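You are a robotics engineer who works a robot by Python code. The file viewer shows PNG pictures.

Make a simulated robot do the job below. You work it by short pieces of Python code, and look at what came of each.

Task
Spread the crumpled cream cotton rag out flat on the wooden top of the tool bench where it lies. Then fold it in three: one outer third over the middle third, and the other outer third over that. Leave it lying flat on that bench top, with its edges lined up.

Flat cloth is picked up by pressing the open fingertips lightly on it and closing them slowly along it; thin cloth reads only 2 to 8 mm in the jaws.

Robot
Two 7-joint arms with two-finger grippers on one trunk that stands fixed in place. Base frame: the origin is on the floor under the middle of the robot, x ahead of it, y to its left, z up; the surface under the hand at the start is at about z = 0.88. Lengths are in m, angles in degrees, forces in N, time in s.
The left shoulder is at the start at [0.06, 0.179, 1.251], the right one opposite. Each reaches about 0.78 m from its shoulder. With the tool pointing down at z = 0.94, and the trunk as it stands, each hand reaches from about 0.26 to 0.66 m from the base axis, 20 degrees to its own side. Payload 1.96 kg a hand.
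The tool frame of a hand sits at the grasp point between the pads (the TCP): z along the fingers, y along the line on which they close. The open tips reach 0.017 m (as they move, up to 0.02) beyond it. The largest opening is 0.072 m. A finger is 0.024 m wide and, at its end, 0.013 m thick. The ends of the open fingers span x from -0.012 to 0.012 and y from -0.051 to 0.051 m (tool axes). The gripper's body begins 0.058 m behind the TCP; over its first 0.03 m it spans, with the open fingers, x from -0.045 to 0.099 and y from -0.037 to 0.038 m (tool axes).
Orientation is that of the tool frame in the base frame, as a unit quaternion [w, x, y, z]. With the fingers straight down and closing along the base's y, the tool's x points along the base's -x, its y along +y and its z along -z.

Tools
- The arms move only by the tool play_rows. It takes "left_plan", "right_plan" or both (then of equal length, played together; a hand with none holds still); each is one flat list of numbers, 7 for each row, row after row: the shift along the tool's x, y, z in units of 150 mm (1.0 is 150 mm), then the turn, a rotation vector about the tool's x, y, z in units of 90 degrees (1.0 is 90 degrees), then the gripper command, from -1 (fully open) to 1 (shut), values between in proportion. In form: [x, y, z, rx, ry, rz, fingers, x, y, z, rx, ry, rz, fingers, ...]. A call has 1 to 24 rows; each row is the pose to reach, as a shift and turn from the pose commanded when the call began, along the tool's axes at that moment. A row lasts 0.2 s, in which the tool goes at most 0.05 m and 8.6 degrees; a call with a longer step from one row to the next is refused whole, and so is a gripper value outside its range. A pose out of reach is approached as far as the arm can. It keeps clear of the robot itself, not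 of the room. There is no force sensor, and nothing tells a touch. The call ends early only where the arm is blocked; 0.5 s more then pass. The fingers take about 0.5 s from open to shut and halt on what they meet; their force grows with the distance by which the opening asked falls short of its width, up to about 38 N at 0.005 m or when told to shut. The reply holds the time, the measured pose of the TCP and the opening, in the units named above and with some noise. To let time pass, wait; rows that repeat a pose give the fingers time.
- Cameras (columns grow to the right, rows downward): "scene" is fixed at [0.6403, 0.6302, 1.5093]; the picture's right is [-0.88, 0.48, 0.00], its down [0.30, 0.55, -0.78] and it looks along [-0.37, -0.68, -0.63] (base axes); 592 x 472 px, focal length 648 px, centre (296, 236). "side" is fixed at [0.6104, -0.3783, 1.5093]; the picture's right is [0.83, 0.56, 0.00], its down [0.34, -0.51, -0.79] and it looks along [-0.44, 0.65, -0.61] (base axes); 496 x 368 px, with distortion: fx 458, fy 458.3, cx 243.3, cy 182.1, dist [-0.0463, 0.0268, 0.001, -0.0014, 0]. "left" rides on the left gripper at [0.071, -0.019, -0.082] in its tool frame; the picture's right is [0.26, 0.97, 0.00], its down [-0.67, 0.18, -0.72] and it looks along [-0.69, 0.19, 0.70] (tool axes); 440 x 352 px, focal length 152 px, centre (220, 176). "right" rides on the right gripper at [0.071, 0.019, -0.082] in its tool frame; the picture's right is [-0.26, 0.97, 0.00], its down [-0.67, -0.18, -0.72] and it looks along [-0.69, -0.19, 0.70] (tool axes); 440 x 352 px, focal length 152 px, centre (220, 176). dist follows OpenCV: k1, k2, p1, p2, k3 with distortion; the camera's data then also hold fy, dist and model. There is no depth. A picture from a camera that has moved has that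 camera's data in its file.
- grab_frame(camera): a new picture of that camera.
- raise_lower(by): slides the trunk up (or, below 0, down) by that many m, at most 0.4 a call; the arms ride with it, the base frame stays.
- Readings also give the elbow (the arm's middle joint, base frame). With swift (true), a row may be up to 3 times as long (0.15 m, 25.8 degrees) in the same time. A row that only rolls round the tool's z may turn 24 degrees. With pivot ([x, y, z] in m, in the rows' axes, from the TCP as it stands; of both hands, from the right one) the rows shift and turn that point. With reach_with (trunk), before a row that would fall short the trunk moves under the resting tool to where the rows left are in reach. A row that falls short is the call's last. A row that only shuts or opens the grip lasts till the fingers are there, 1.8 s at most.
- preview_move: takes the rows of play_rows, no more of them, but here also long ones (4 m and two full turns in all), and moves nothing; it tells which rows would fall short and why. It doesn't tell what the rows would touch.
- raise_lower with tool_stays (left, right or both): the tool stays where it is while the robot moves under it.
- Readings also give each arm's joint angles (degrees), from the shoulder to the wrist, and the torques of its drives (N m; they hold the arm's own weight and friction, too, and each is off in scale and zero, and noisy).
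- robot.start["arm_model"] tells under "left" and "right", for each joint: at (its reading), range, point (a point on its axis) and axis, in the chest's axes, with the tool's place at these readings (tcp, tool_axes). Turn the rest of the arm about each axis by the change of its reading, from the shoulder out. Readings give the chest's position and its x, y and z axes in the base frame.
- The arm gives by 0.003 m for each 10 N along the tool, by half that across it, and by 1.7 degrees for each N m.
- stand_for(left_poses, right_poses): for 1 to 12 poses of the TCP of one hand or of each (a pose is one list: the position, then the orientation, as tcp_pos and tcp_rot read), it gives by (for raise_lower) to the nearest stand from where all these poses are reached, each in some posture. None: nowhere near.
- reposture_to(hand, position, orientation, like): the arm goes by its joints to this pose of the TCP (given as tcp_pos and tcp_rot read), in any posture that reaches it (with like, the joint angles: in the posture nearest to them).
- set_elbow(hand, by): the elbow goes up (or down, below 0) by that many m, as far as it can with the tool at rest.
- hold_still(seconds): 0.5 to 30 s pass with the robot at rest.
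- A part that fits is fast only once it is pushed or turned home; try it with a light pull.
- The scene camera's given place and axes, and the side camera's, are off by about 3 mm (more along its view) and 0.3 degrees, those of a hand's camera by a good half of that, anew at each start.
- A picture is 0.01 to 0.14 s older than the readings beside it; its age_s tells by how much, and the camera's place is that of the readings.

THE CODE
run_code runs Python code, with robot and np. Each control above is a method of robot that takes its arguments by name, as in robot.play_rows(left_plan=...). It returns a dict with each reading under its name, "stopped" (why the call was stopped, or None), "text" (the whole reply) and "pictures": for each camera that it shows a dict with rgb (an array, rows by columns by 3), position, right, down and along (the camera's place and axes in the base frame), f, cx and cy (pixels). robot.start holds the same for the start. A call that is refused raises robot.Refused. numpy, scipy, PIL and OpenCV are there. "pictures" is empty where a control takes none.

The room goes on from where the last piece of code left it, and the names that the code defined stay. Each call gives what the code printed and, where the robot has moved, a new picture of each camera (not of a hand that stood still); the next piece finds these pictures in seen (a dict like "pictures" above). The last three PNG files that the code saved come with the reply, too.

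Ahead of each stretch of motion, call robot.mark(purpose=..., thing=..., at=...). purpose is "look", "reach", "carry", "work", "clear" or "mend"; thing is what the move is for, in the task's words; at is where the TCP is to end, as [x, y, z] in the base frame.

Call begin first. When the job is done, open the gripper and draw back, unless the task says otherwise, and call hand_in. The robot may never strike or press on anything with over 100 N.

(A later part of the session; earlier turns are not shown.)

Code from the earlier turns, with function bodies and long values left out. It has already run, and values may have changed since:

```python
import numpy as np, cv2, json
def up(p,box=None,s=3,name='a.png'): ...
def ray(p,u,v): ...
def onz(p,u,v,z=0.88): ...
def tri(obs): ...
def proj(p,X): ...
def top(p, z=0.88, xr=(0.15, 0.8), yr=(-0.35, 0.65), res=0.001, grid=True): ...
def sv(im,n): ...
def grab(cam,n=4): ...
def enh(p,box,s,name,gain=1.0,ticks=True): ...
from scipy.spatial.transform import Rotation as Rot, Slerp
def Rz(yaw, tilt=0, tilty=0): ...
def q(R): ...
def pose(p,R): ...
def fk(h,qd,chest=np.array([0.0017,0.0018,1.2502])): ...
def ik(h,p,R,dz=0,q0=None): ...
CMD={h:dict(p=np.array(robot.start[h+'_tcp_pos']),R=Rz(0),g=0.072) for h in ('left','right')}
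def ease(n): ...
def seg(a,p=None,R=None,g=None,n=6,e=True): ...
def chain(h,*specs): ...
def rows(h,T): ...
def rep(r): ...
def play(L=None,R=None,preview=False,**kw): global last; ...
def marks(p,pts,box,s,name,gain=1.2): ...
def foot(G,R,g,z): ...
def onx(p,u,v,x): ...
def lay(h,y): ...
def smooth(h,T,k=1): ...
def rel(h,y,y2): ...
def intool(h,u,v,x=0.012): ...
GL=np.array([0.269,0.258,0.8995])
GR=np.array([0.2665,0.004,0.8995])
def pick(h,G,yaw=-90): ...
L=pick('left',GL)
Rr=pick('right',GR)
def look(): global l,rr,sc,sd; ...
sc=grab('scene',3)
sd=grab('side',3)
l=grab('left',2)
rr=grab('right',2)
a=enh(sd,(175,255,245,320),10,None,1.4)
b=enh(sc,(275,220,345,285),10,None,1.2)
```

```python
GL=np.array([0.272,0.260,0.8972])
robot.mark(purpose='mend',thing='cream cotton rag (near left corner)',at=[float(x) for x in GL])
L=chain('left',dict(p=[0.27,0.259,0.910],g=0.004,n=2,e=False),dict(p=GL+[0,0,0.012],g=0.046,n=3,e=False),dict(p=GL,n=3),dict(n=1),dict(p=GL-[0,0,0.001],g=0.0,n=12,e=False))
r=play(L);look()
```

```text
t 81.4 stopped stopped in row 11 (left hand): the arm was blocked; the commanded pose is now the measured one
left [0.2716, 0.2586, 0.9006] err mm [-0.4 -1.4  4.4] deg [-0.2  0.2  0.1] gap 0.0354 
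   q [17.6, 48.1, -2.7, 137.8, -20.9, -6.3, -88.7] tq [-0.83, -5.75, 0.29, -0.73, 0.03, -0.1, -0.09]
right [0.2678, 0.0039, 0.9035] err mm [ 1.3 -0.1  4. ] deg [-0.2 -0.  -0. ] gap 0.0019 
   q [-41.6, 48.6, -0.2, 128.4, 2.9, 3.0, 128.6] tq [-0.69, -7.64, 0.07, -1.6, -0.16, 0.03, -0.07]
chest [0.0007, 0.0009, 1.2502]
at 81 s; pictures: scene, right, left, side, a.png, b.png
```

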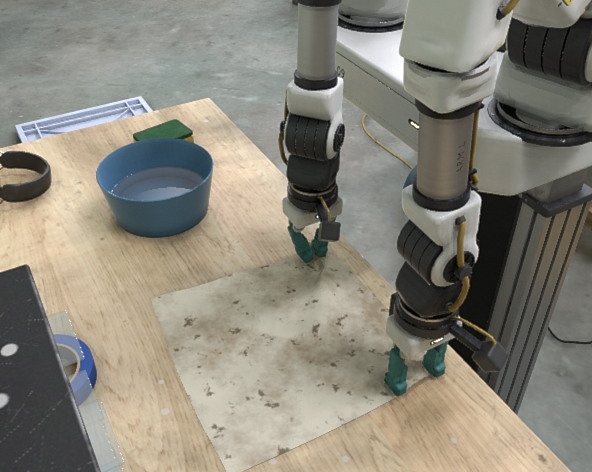

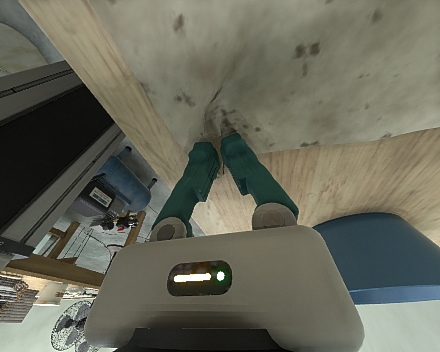

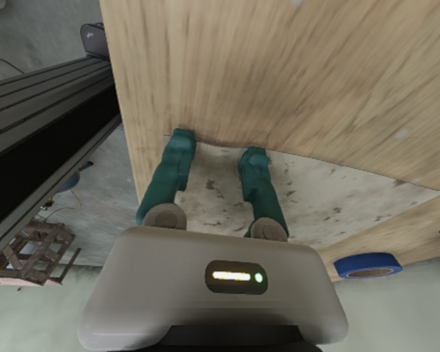

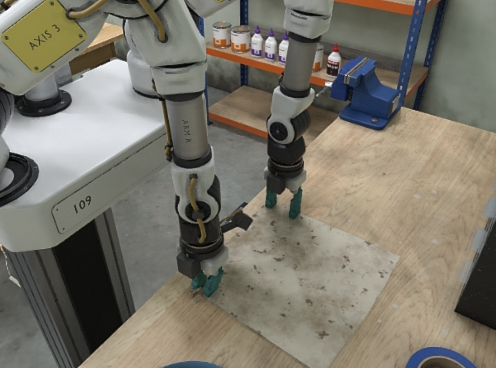

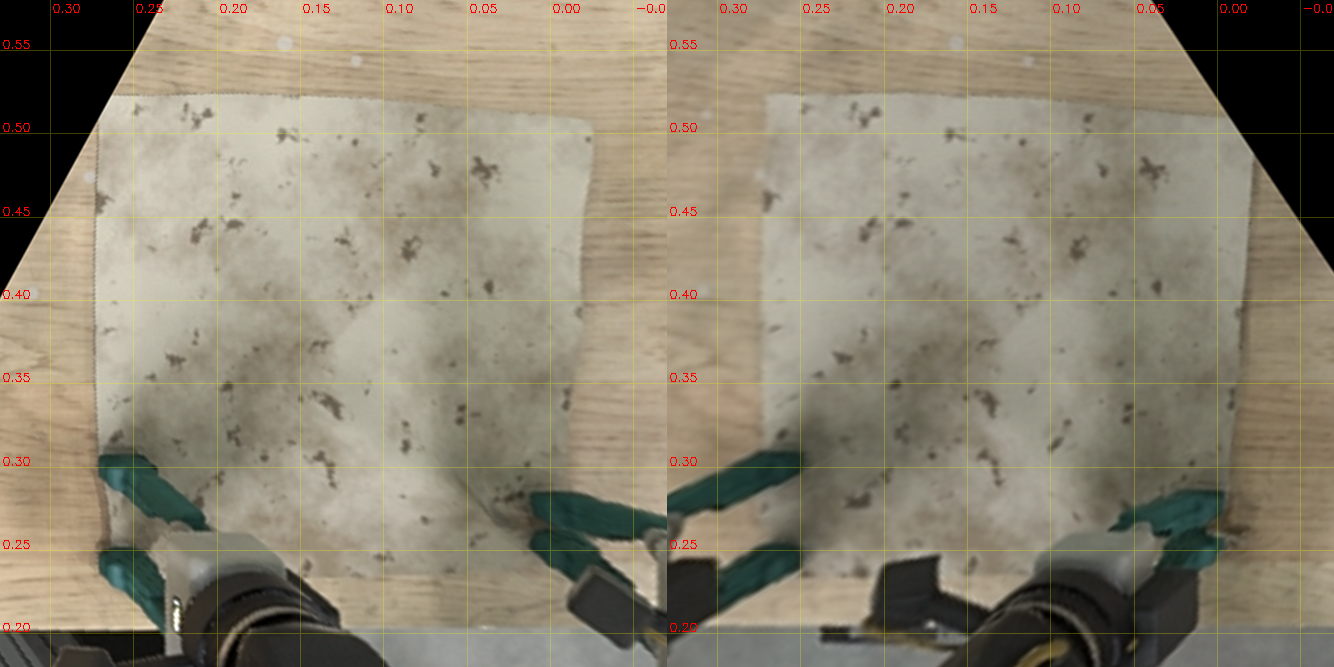

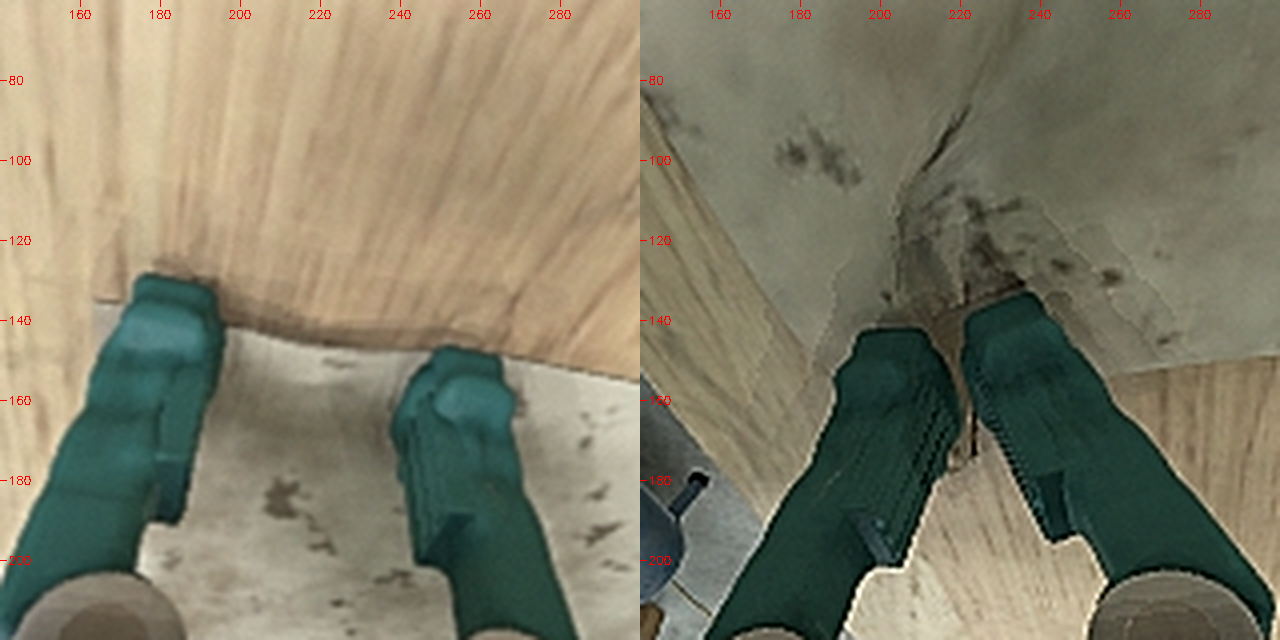

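```python
print(last['text'][:400])
def resync(h,r):
    w,x,y,z=r[h+'_tcp_rot'];CMD[h]=dict(p=np.array(r[h+'_tcp_pos']),R=Rot.from_quat([x,y,z,w]),g=r[h+'_finger_gap'])
resync('left',last);CMD['left']['R']=Rz(-90)
robot.mark(purpose='mend',thing='cream cotton rag (near left corner)',at=[0.2716,0.2586,0.8985])
L=chain('left',dict(p=CMD['left']['p']-[0,0,0.001],g=0.031,n=1),dict(p=CMD['left']['p']-[0,0,0.002],g=0.0,n=8,e=False))
r=play(L);look()
```

```text
time_s: 81.4
left_tcp_pos: [0.2716, 0.2586, 0.9006]
left_tcp_rot: [0.0, 0.707, 0.708, -0.002]
left_finger_gap: 0.0354
left_joint angles: [17.6, 48.1, -2.7, 137.8, -20.9, -6.3, -88.7]
left_joint torques: [-0.83, -5.75, 0.29, -0.73, 0.03, -0.1, -0.09]
left_elbow: [0.2748, 0.2488, 1.4044]
right_tcp_pos: [0.2678, 0.0039, 0.9035]
right_tcp_rot: [0.001, 0.707, 0.707, -0.001]
right_finger_gap: 0.0019
rig
t 85.9 stopped None
left [0.2713, 0.2616, 0.8995] err mm [-0.3  3.   0.9] deg [-0.2  0.1 -0.2] gap 0.0018 
   q [17.6, 48.7, -2.9, 137.5, -21.2, -6.6, -88.7] tq [-0.32, -6.04, 0.45, 0.08, 0.0, 0.13, -0.15]
right [0.2674, 0.0043, 0.9037] err mm [0.9 0.3 4.2] deg [-0.2 -0.  -0. ] gap 0.0019 
   q [-41.9, 48.6, -0.3, 128.6, 3.0, 2.8, 128.7] tq [-0.2, -7.47, 0.17, -1.63, -0.17, 0.03, -0.04]
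chest [0.0013, 0.0012, 1.2505]
at 86 s; pictures: scene, left, side, a.png, b.png
```

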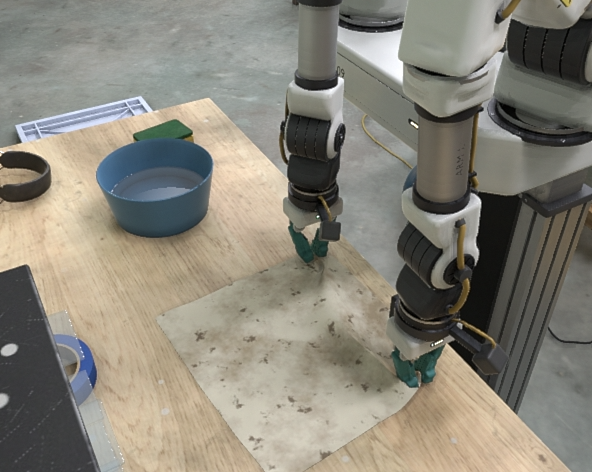

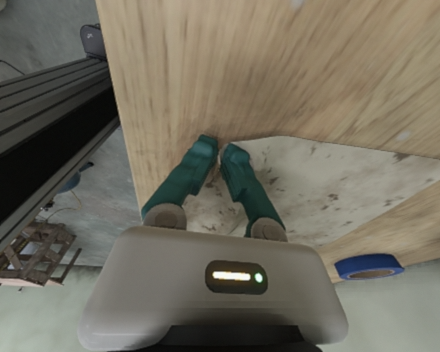

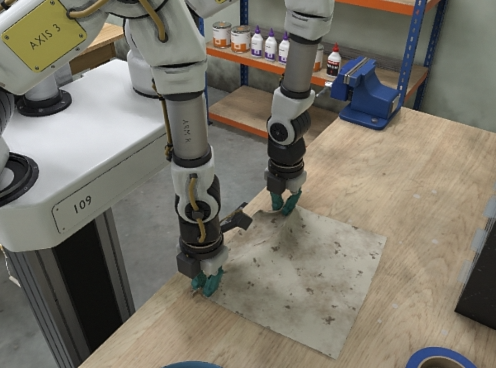

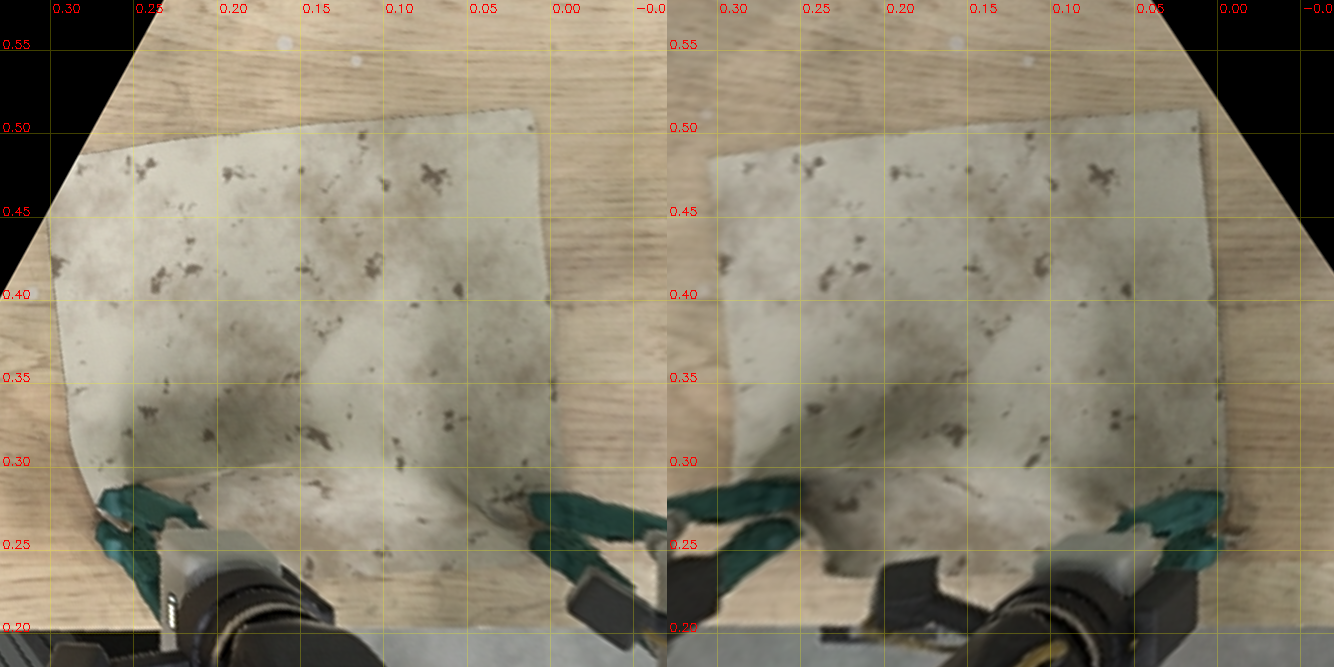

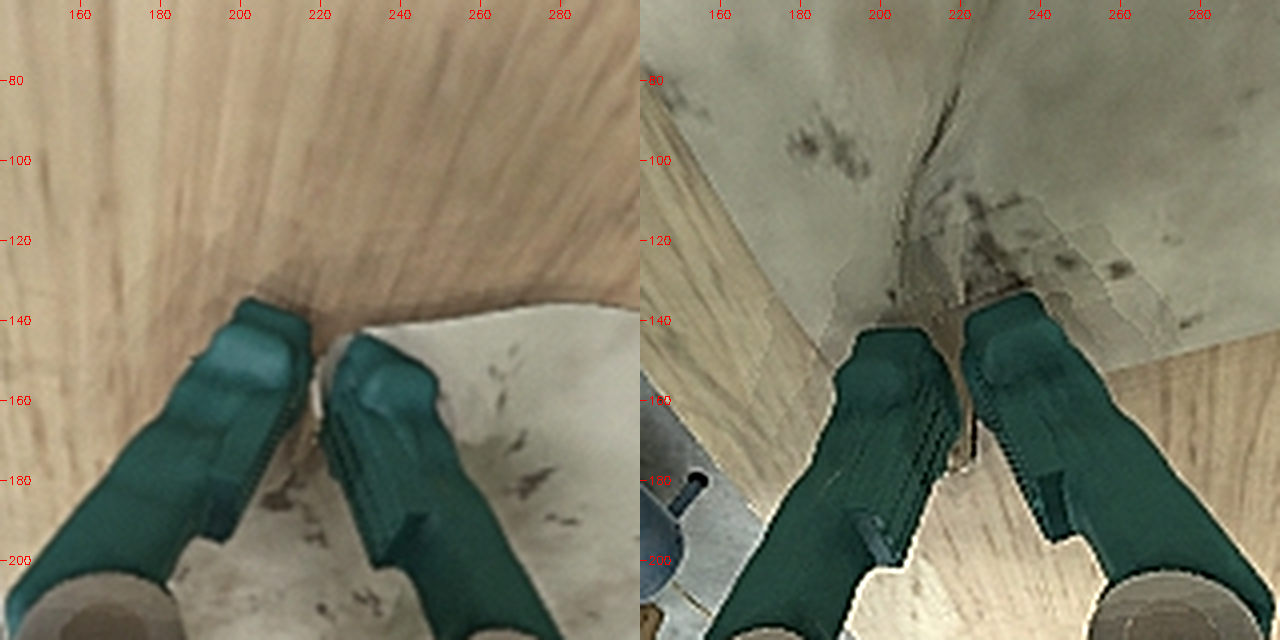

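```python
sc=grab('scene',3);sd=grab('side',3);l=grab('left',2);rr=grab('right',2)
a=enh(sd,(235,175,315,245),9,None,1.4);b=enh(sc,(370,335,450,405),9,None,1.2);sv(np.hstack([a,b]),'a.png')
enh(l,(160,115,290,240),8,'b.png',1.5)
a=enh(sd,(175,255,245,320),10,None,1.4);b=enh(sc,(285,225,355,290),10,None,1.2);sv(np.hstack([a,b]),'c.png')
```

```text
at 86 s; pictures: a.png, b.png, c.png
```

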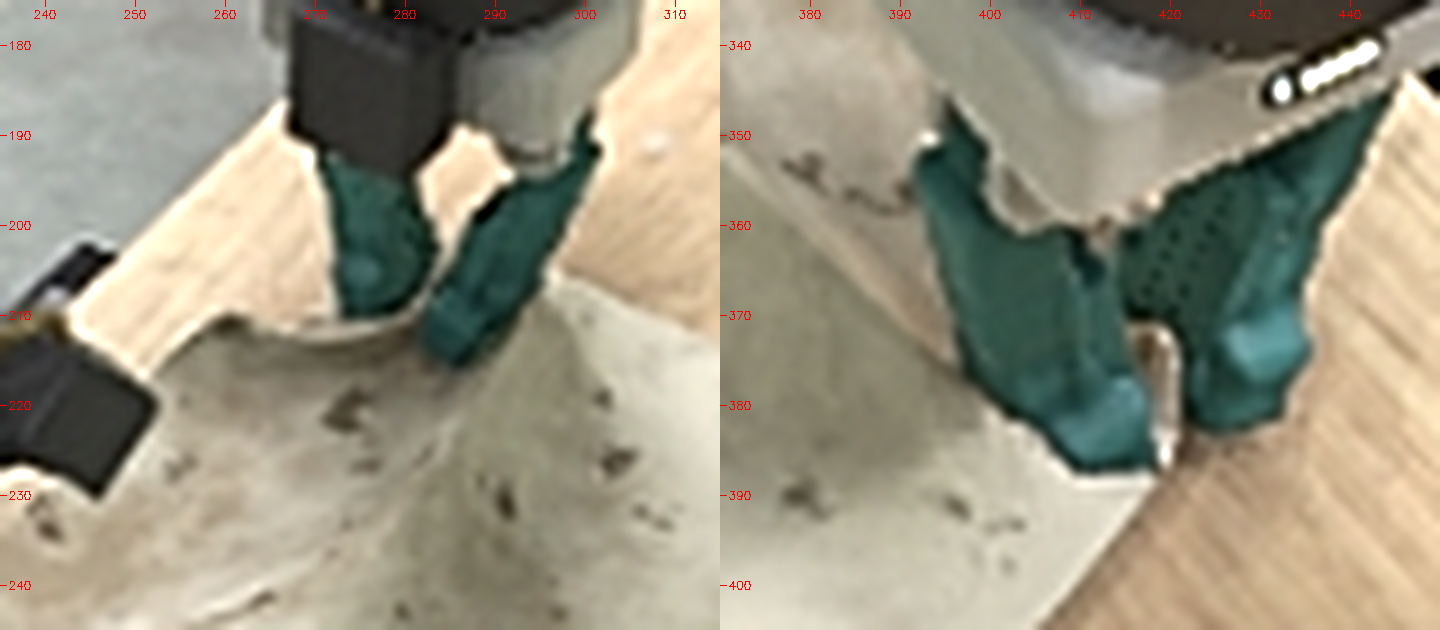

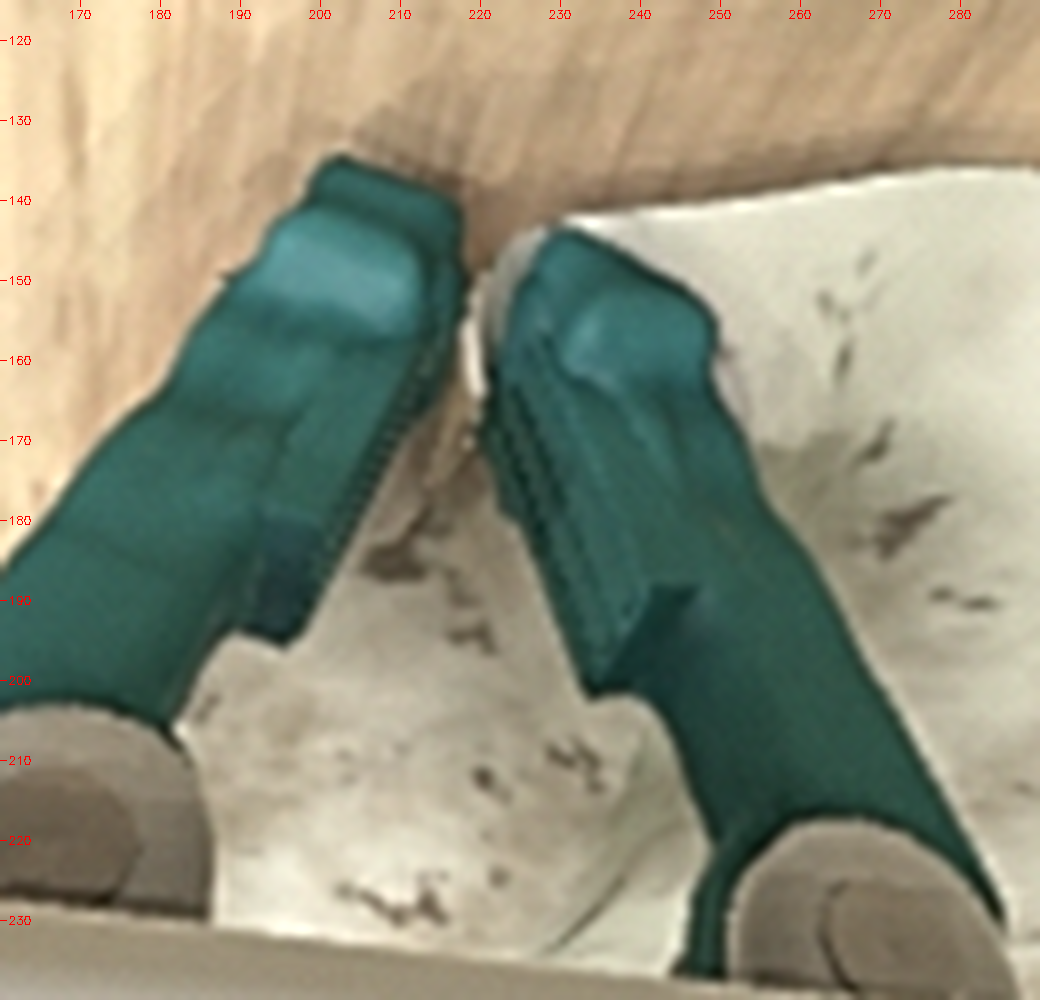

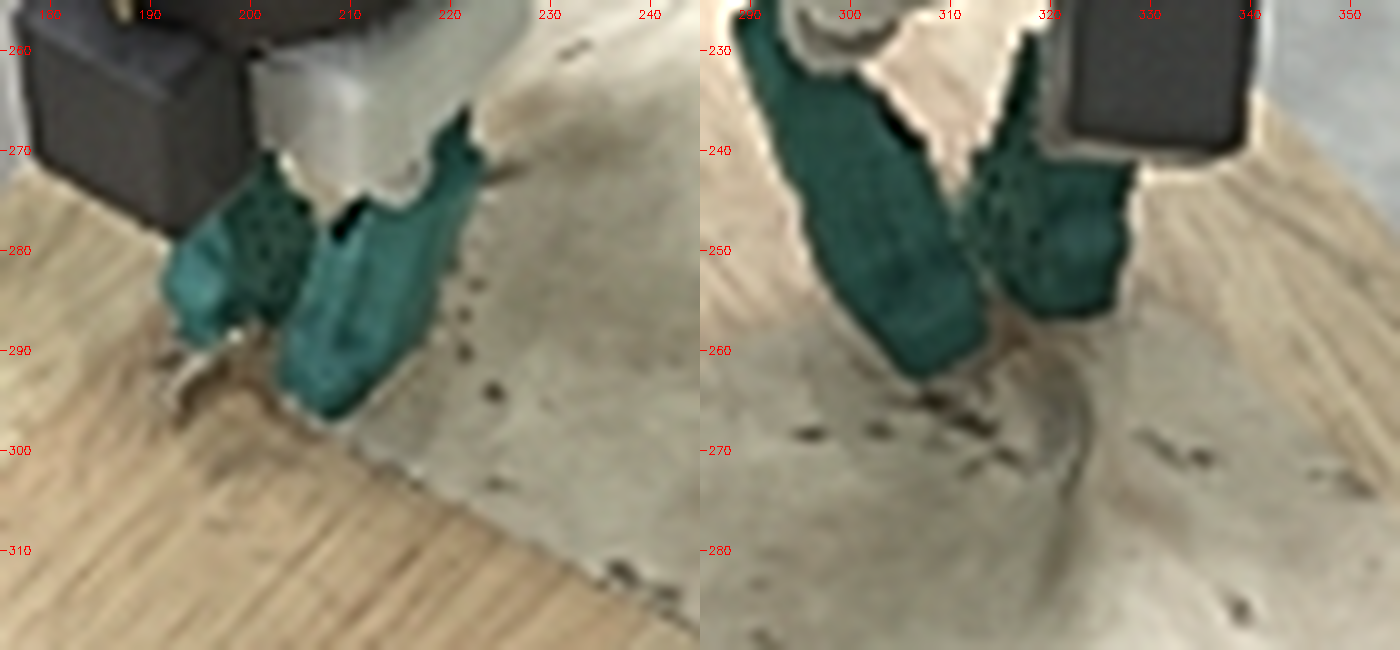

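```python
CMD['right']['p']=np.array([0.2675,0.004,0.9033]);CMD['left']['p']=np.array([0.2714,0.2605,0.8988])
robot.mark(purpose='work',thing='cream cotton rag (fold near third)',at=[0.29,0.266,0.955])
L=chain('left',dict(p=[0.288,0.266,0.955],R=Rz(-90,-3),n=6))
Rr=chain('right',dict(p=[0.292,0.005,0.955],R=Rz(-90,-3),n=6))
r=play(L,Rr);look()
sv(np.hstack([enh(sd,(170,170,330,330),4,None,1.4),enh(sc,(260,190,460,430),640/240,None,1.2)[:640]]),'c.png')
```

```text
t 87.8 stopped None
left [0.288, 0.2646, 0.9555] err mm [ 0.  -1.4  0.5] deg [-0.2 -0.  -0.2] gap 0.0016 
   q [25.2, 35.3, 4.7, 138.6, -22.3, 9.5, -89.3] tq [-0.11, -5.97, 0.53, -1.72, -0.05, 0.2, -0.18]
right [0.293, 0.0063, 0.9553] err mm [1.  1.3 0.3] deg [ 0.2 -0.4 -0. ] gap 0.0019 
   q [-35.7, 38.9, 1.6, 127.8, 2.5, 15.3, 124.5] tq [-0.08, -8.25, -0.13, -2.97, -0.19, 0.09, -0.02]
chest [0.0022, 0.0027, 1.2507]
at 90 s; pictures: scene, right, left, side, a.png, b.png, c.png
```

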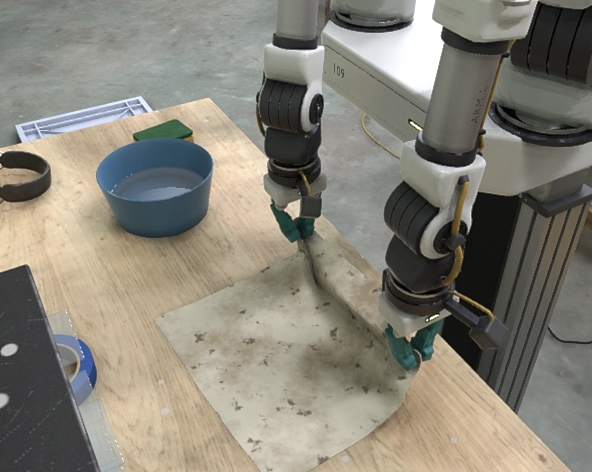

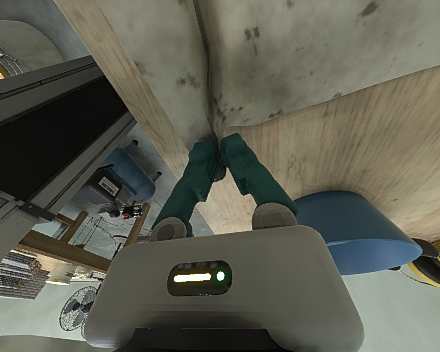

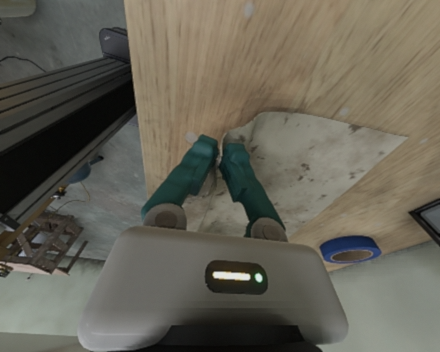

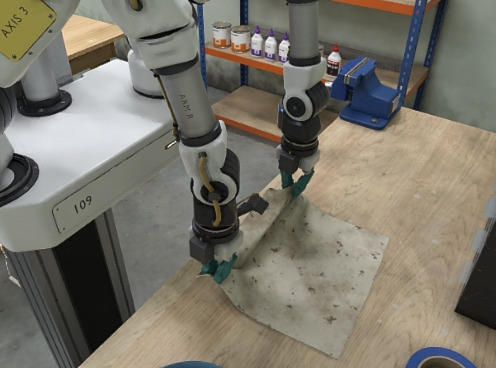

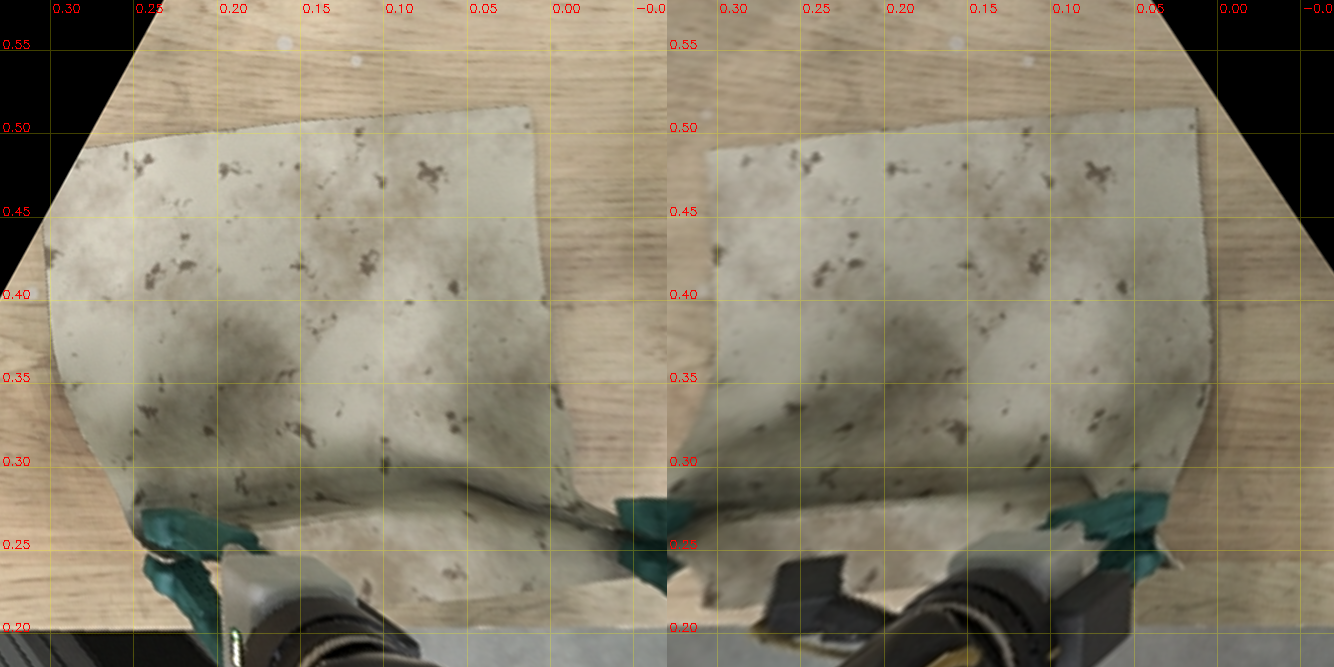

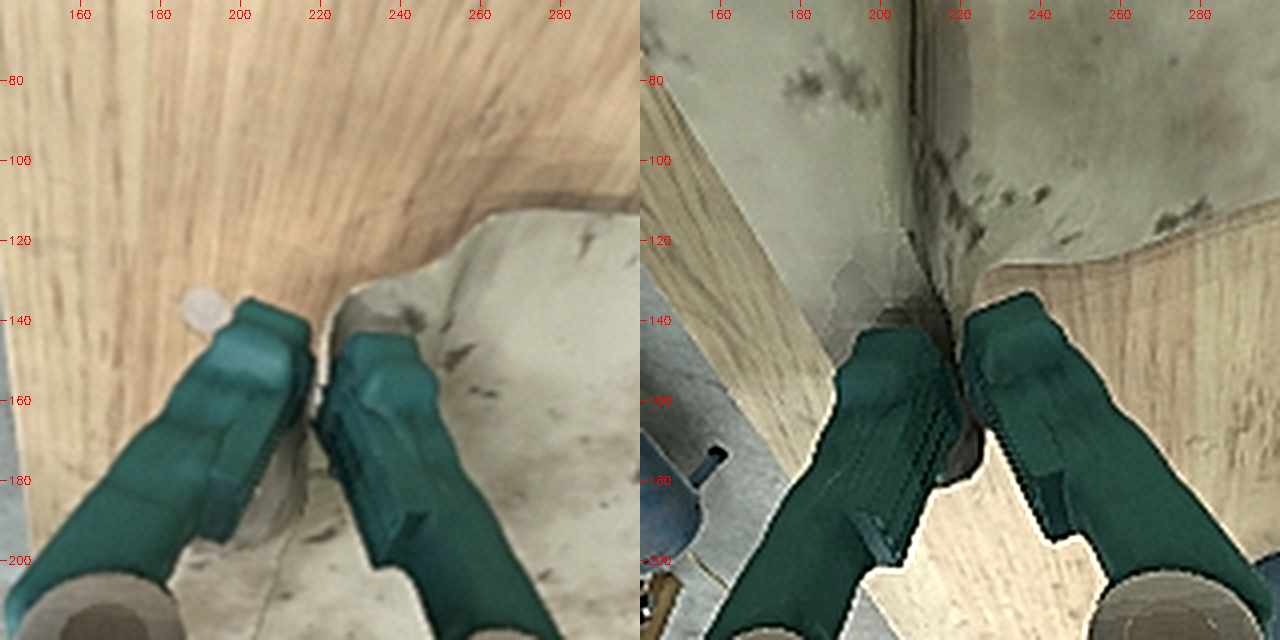

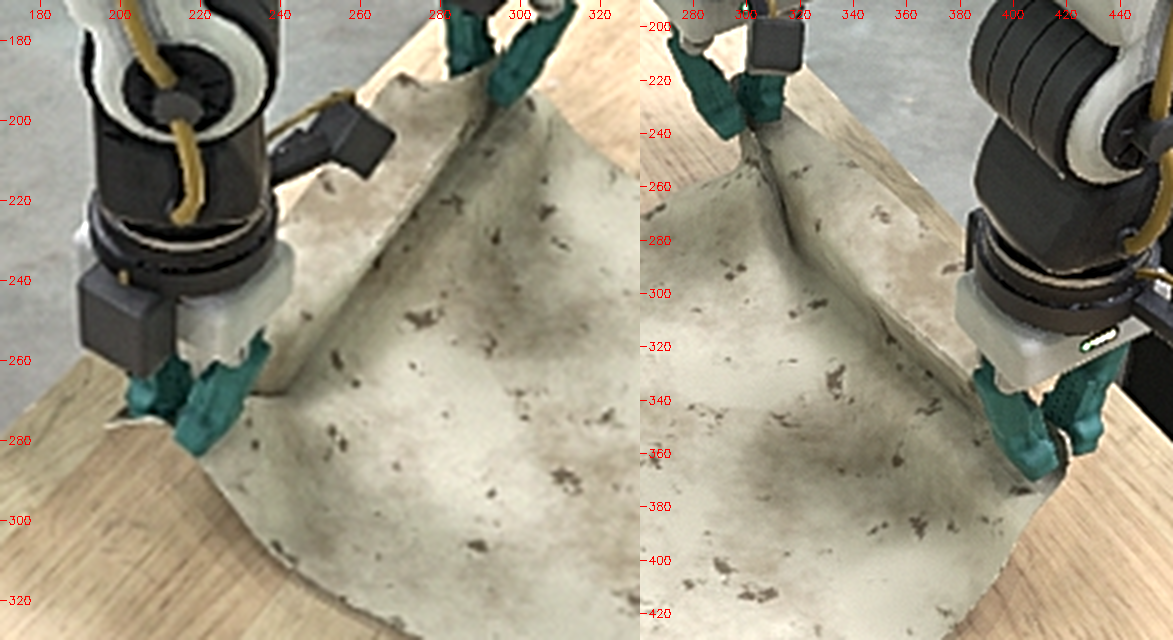

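```python
PL=np.array([0.355,0.282,0.924]);PR=np.array([0.383,0.018,0.924])
def arc(h,Pn,R,zmid,n=10):
    a=CMD[h];T=seg(a,p=Pn,R=R,n=n)
    for w,t in zip(T,ease(n)):
        w['p'][2]=(1-t)**2*a['p'][2]+2*t*(1-t)*zmid+t*t*Pn[2]
    return T
L=arc('left',PL,Rz(-85.5,-20),0.975);Rr=arc('right',PR,Rz(-85.5,-20),0.975)
r=play(L,Rr,preview=True)
def sides():
    sv(np.hstack([enh(sd,(190,170,410,368),3.2,None,1.4)[:630],enh(sc,(150,200,450,472),2.35,None,1.2)[:630]]),'c.png')
if 'every row' in r['text']:
    robot.mark(purpose='work',thing='cream cotton rag (fold near third)',at=[float(x) for x in PL])
    r=play(L,Rr);look();sides()
```

```text
every row is in reach
t 95.4 stopped None
left [0.3554, 0.2832, 0.9231] err mm [ 0.4  1.2 -0.9] deg [-0.2 -0.2 -0. ] gap 0.002 
   q [22.6, 52.9, 7.1, 108.2, -17.9, 39.5, -87.1] tq [-0.01, -8.13, 1.04, -2.94, -0.03, 0.46, -0.14]
right [0.3828, 0.0176, 0.9216] err mm [-0.2 -0.4 -2.4] deg [ 0.2 -0.1 -0.1] gap 0.0019 
   q [-21.3, 59.7, 6.9, 91.9, 3.5, 46.4, 108.5] tq [-0.12, -11.57, 0.51, -3.63, -0.11, 0.54, -0.04]
chest [0.0026, 0.0005, 1.2499]
at 98 s; pictures: scene, right, left, side, a.png, b.png, c.png
```

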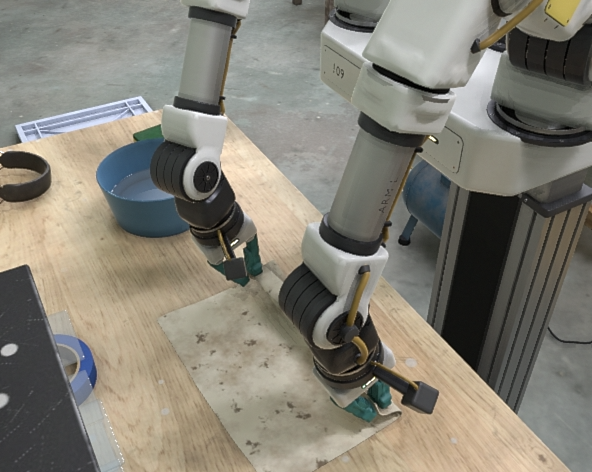

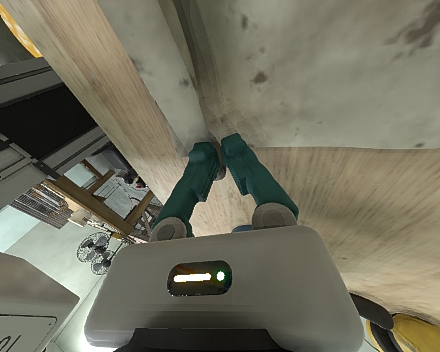

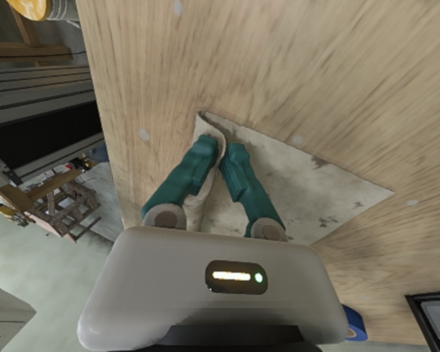

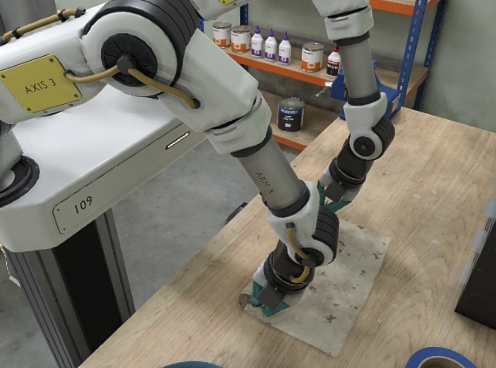

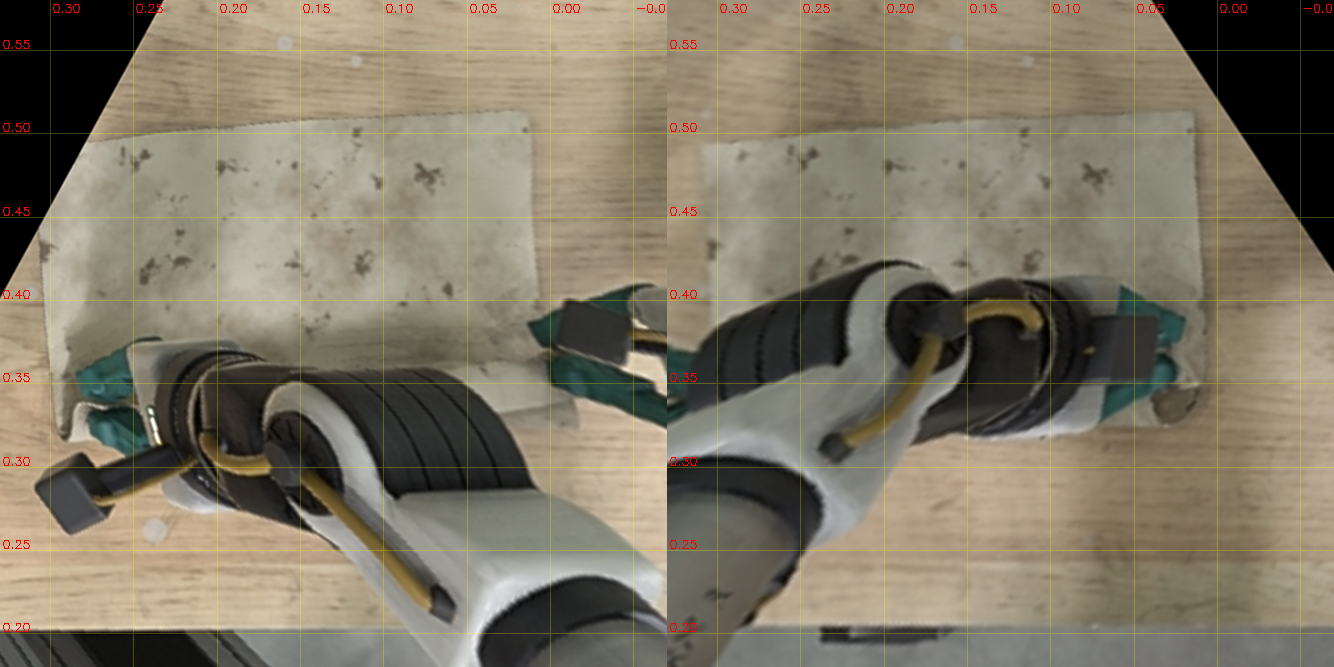

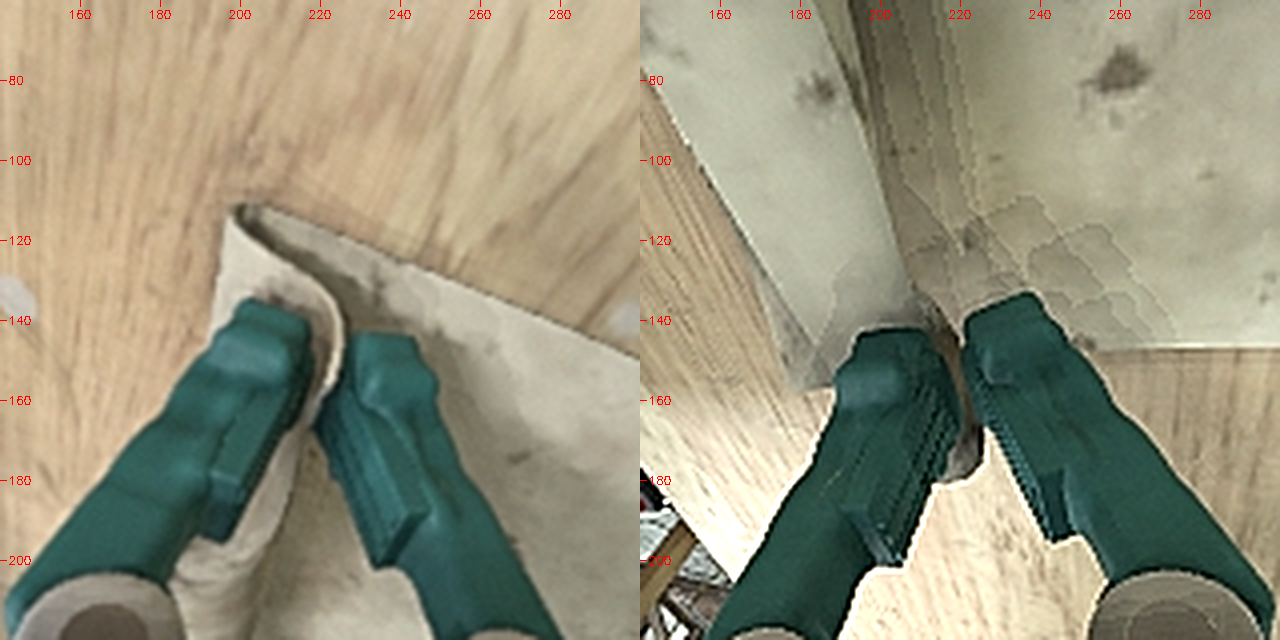

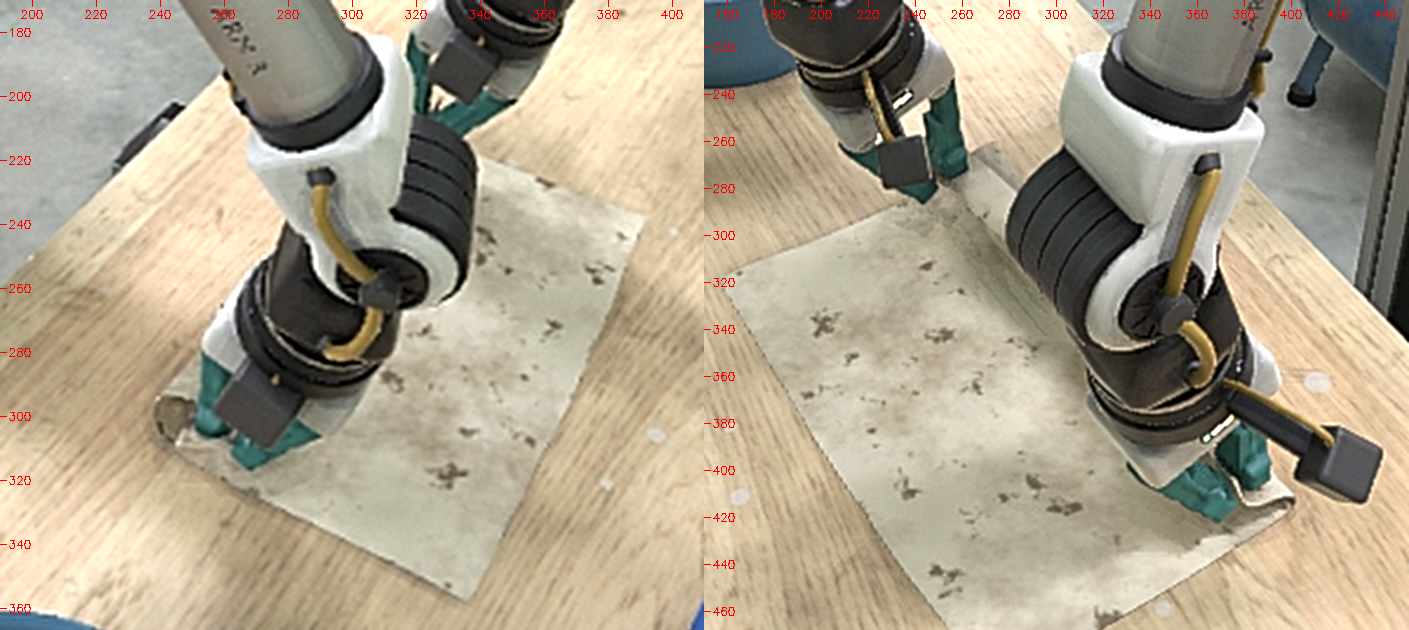

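```python
robot.mark(purpose='mend',thing='cream cotton rag (near left corner)',at=[0.335,0.285,0.965])
L=chain('left',dict(p=[0.358,0.282,0.928],g=0.03,n=3,e=False),dict(p=[0.335,0.285,0.965],R=Rz(-85.5,0),g=0.04,n=6))
r=play(L);look();sides()
```

```text
t 100.8 stopped None
left [0.3358, 0.2842, 0.966] err mm [ 0.8 -0.8  1. ] deg [-0.3 -0.  -0.1] gap 0.0395 
   q [30.0, 35.9, 8.8, 130.6, -19.2, 14.7, -89.8] tq [-0.17, -6.41, 1.15, -3.17, 0.02, 0.12, -0.19]
right [0.3826, 0.0177, 0.9217] err mm [-0.4 -0.3 -2.3] deg [ 0.1 -0.2 -0.1] gap 0.0019 
   q [-21.3, 59.7, 6.9, 91.9, 3.5, 46.4, 108.5] tq [0.17, -11.27, 0.87, -3.87, -0.07, 0.55, -0.04]
chest [0.0017, 0.0018, 1.2507]
at 101 s; pictures: scene, left, side, a.png, b.png, c.png
```

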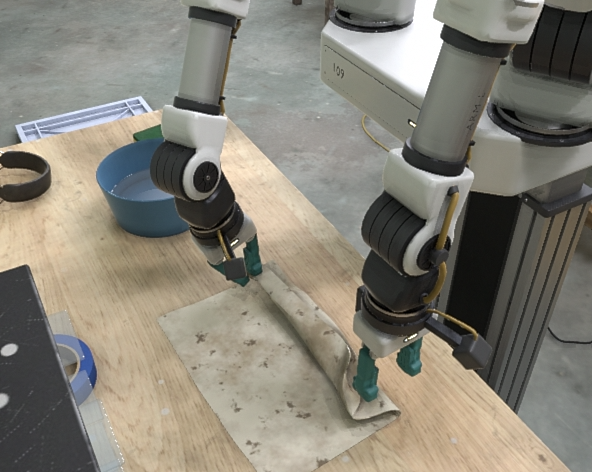

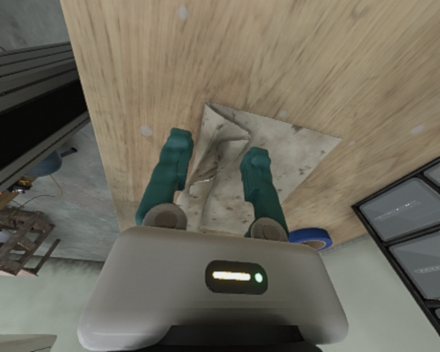

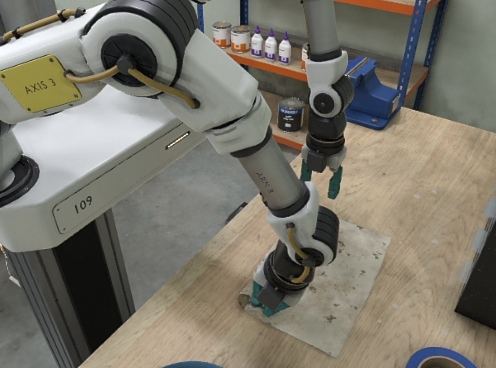

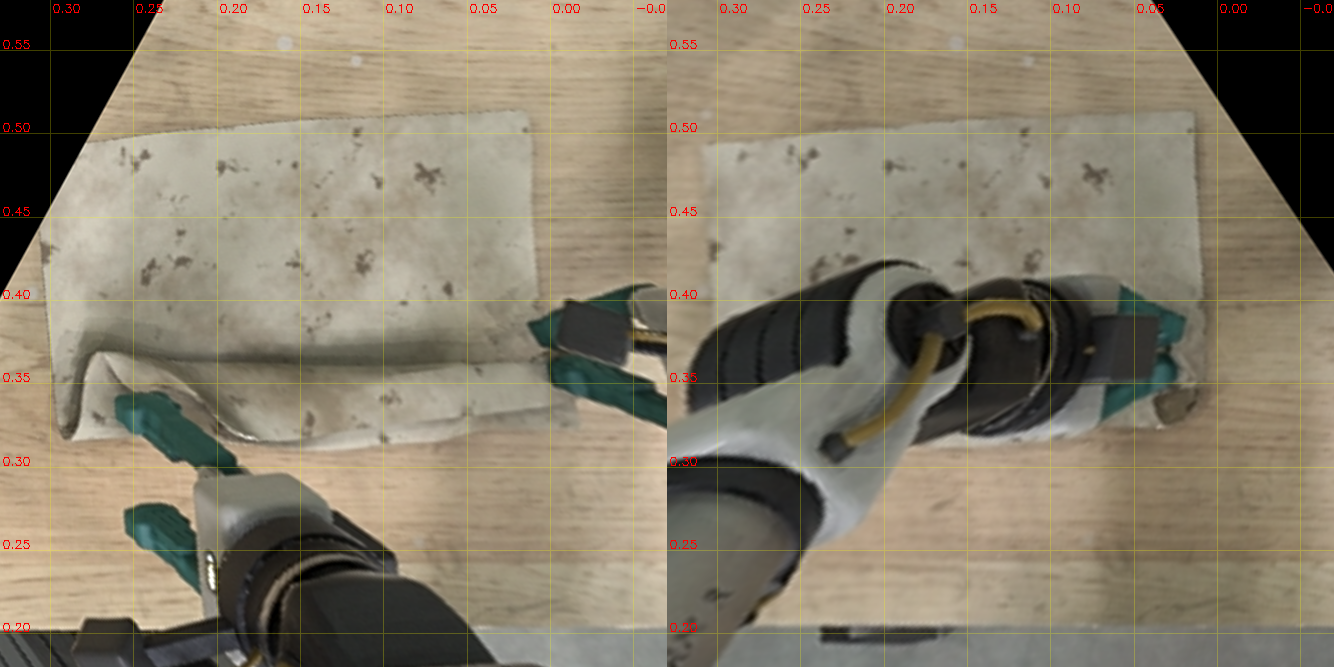

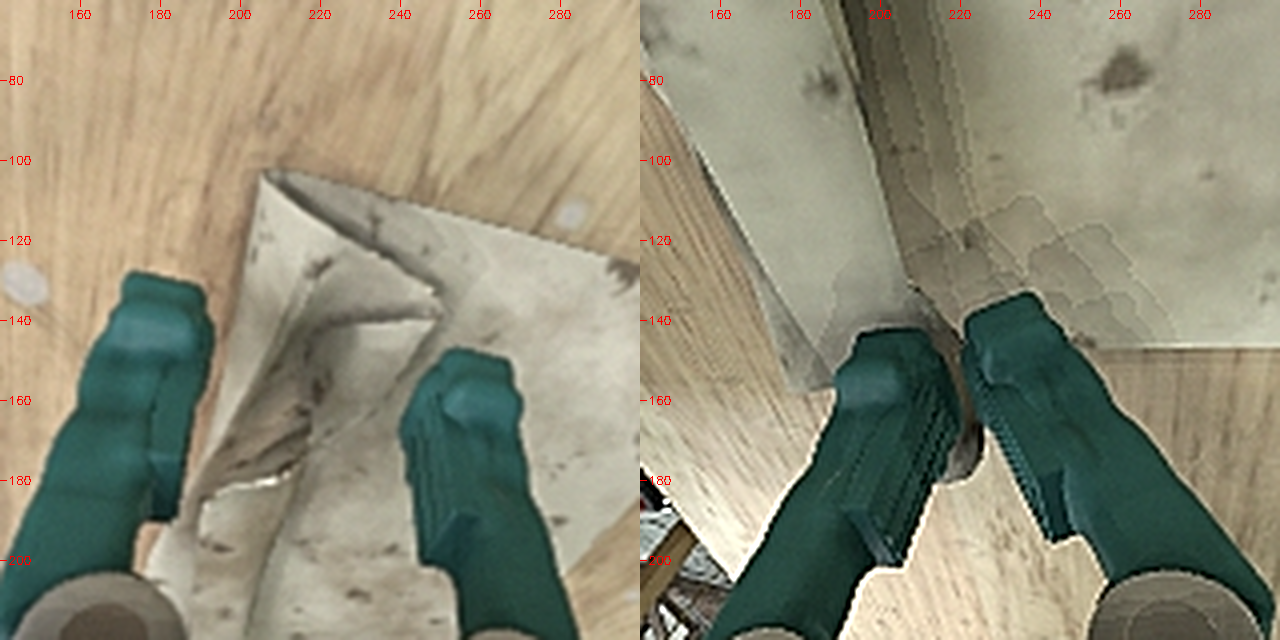

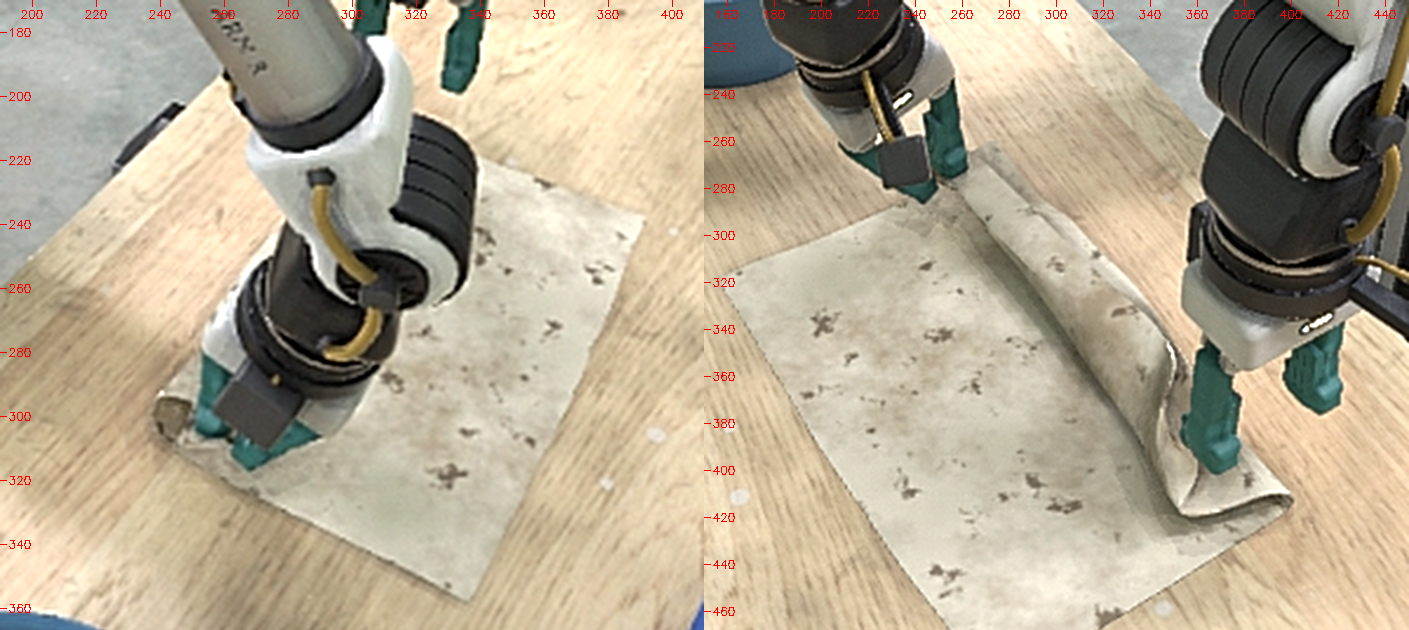

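```python
sc=grab('scene',4);l=grab('left',4)
enh(sc,(290,300,420,440),8,'a.png',1.15);enh(l,(165,90,275,230),8,'b.png',1.35)
```

```text
at 101 s; pictures: a.png, b.png
```

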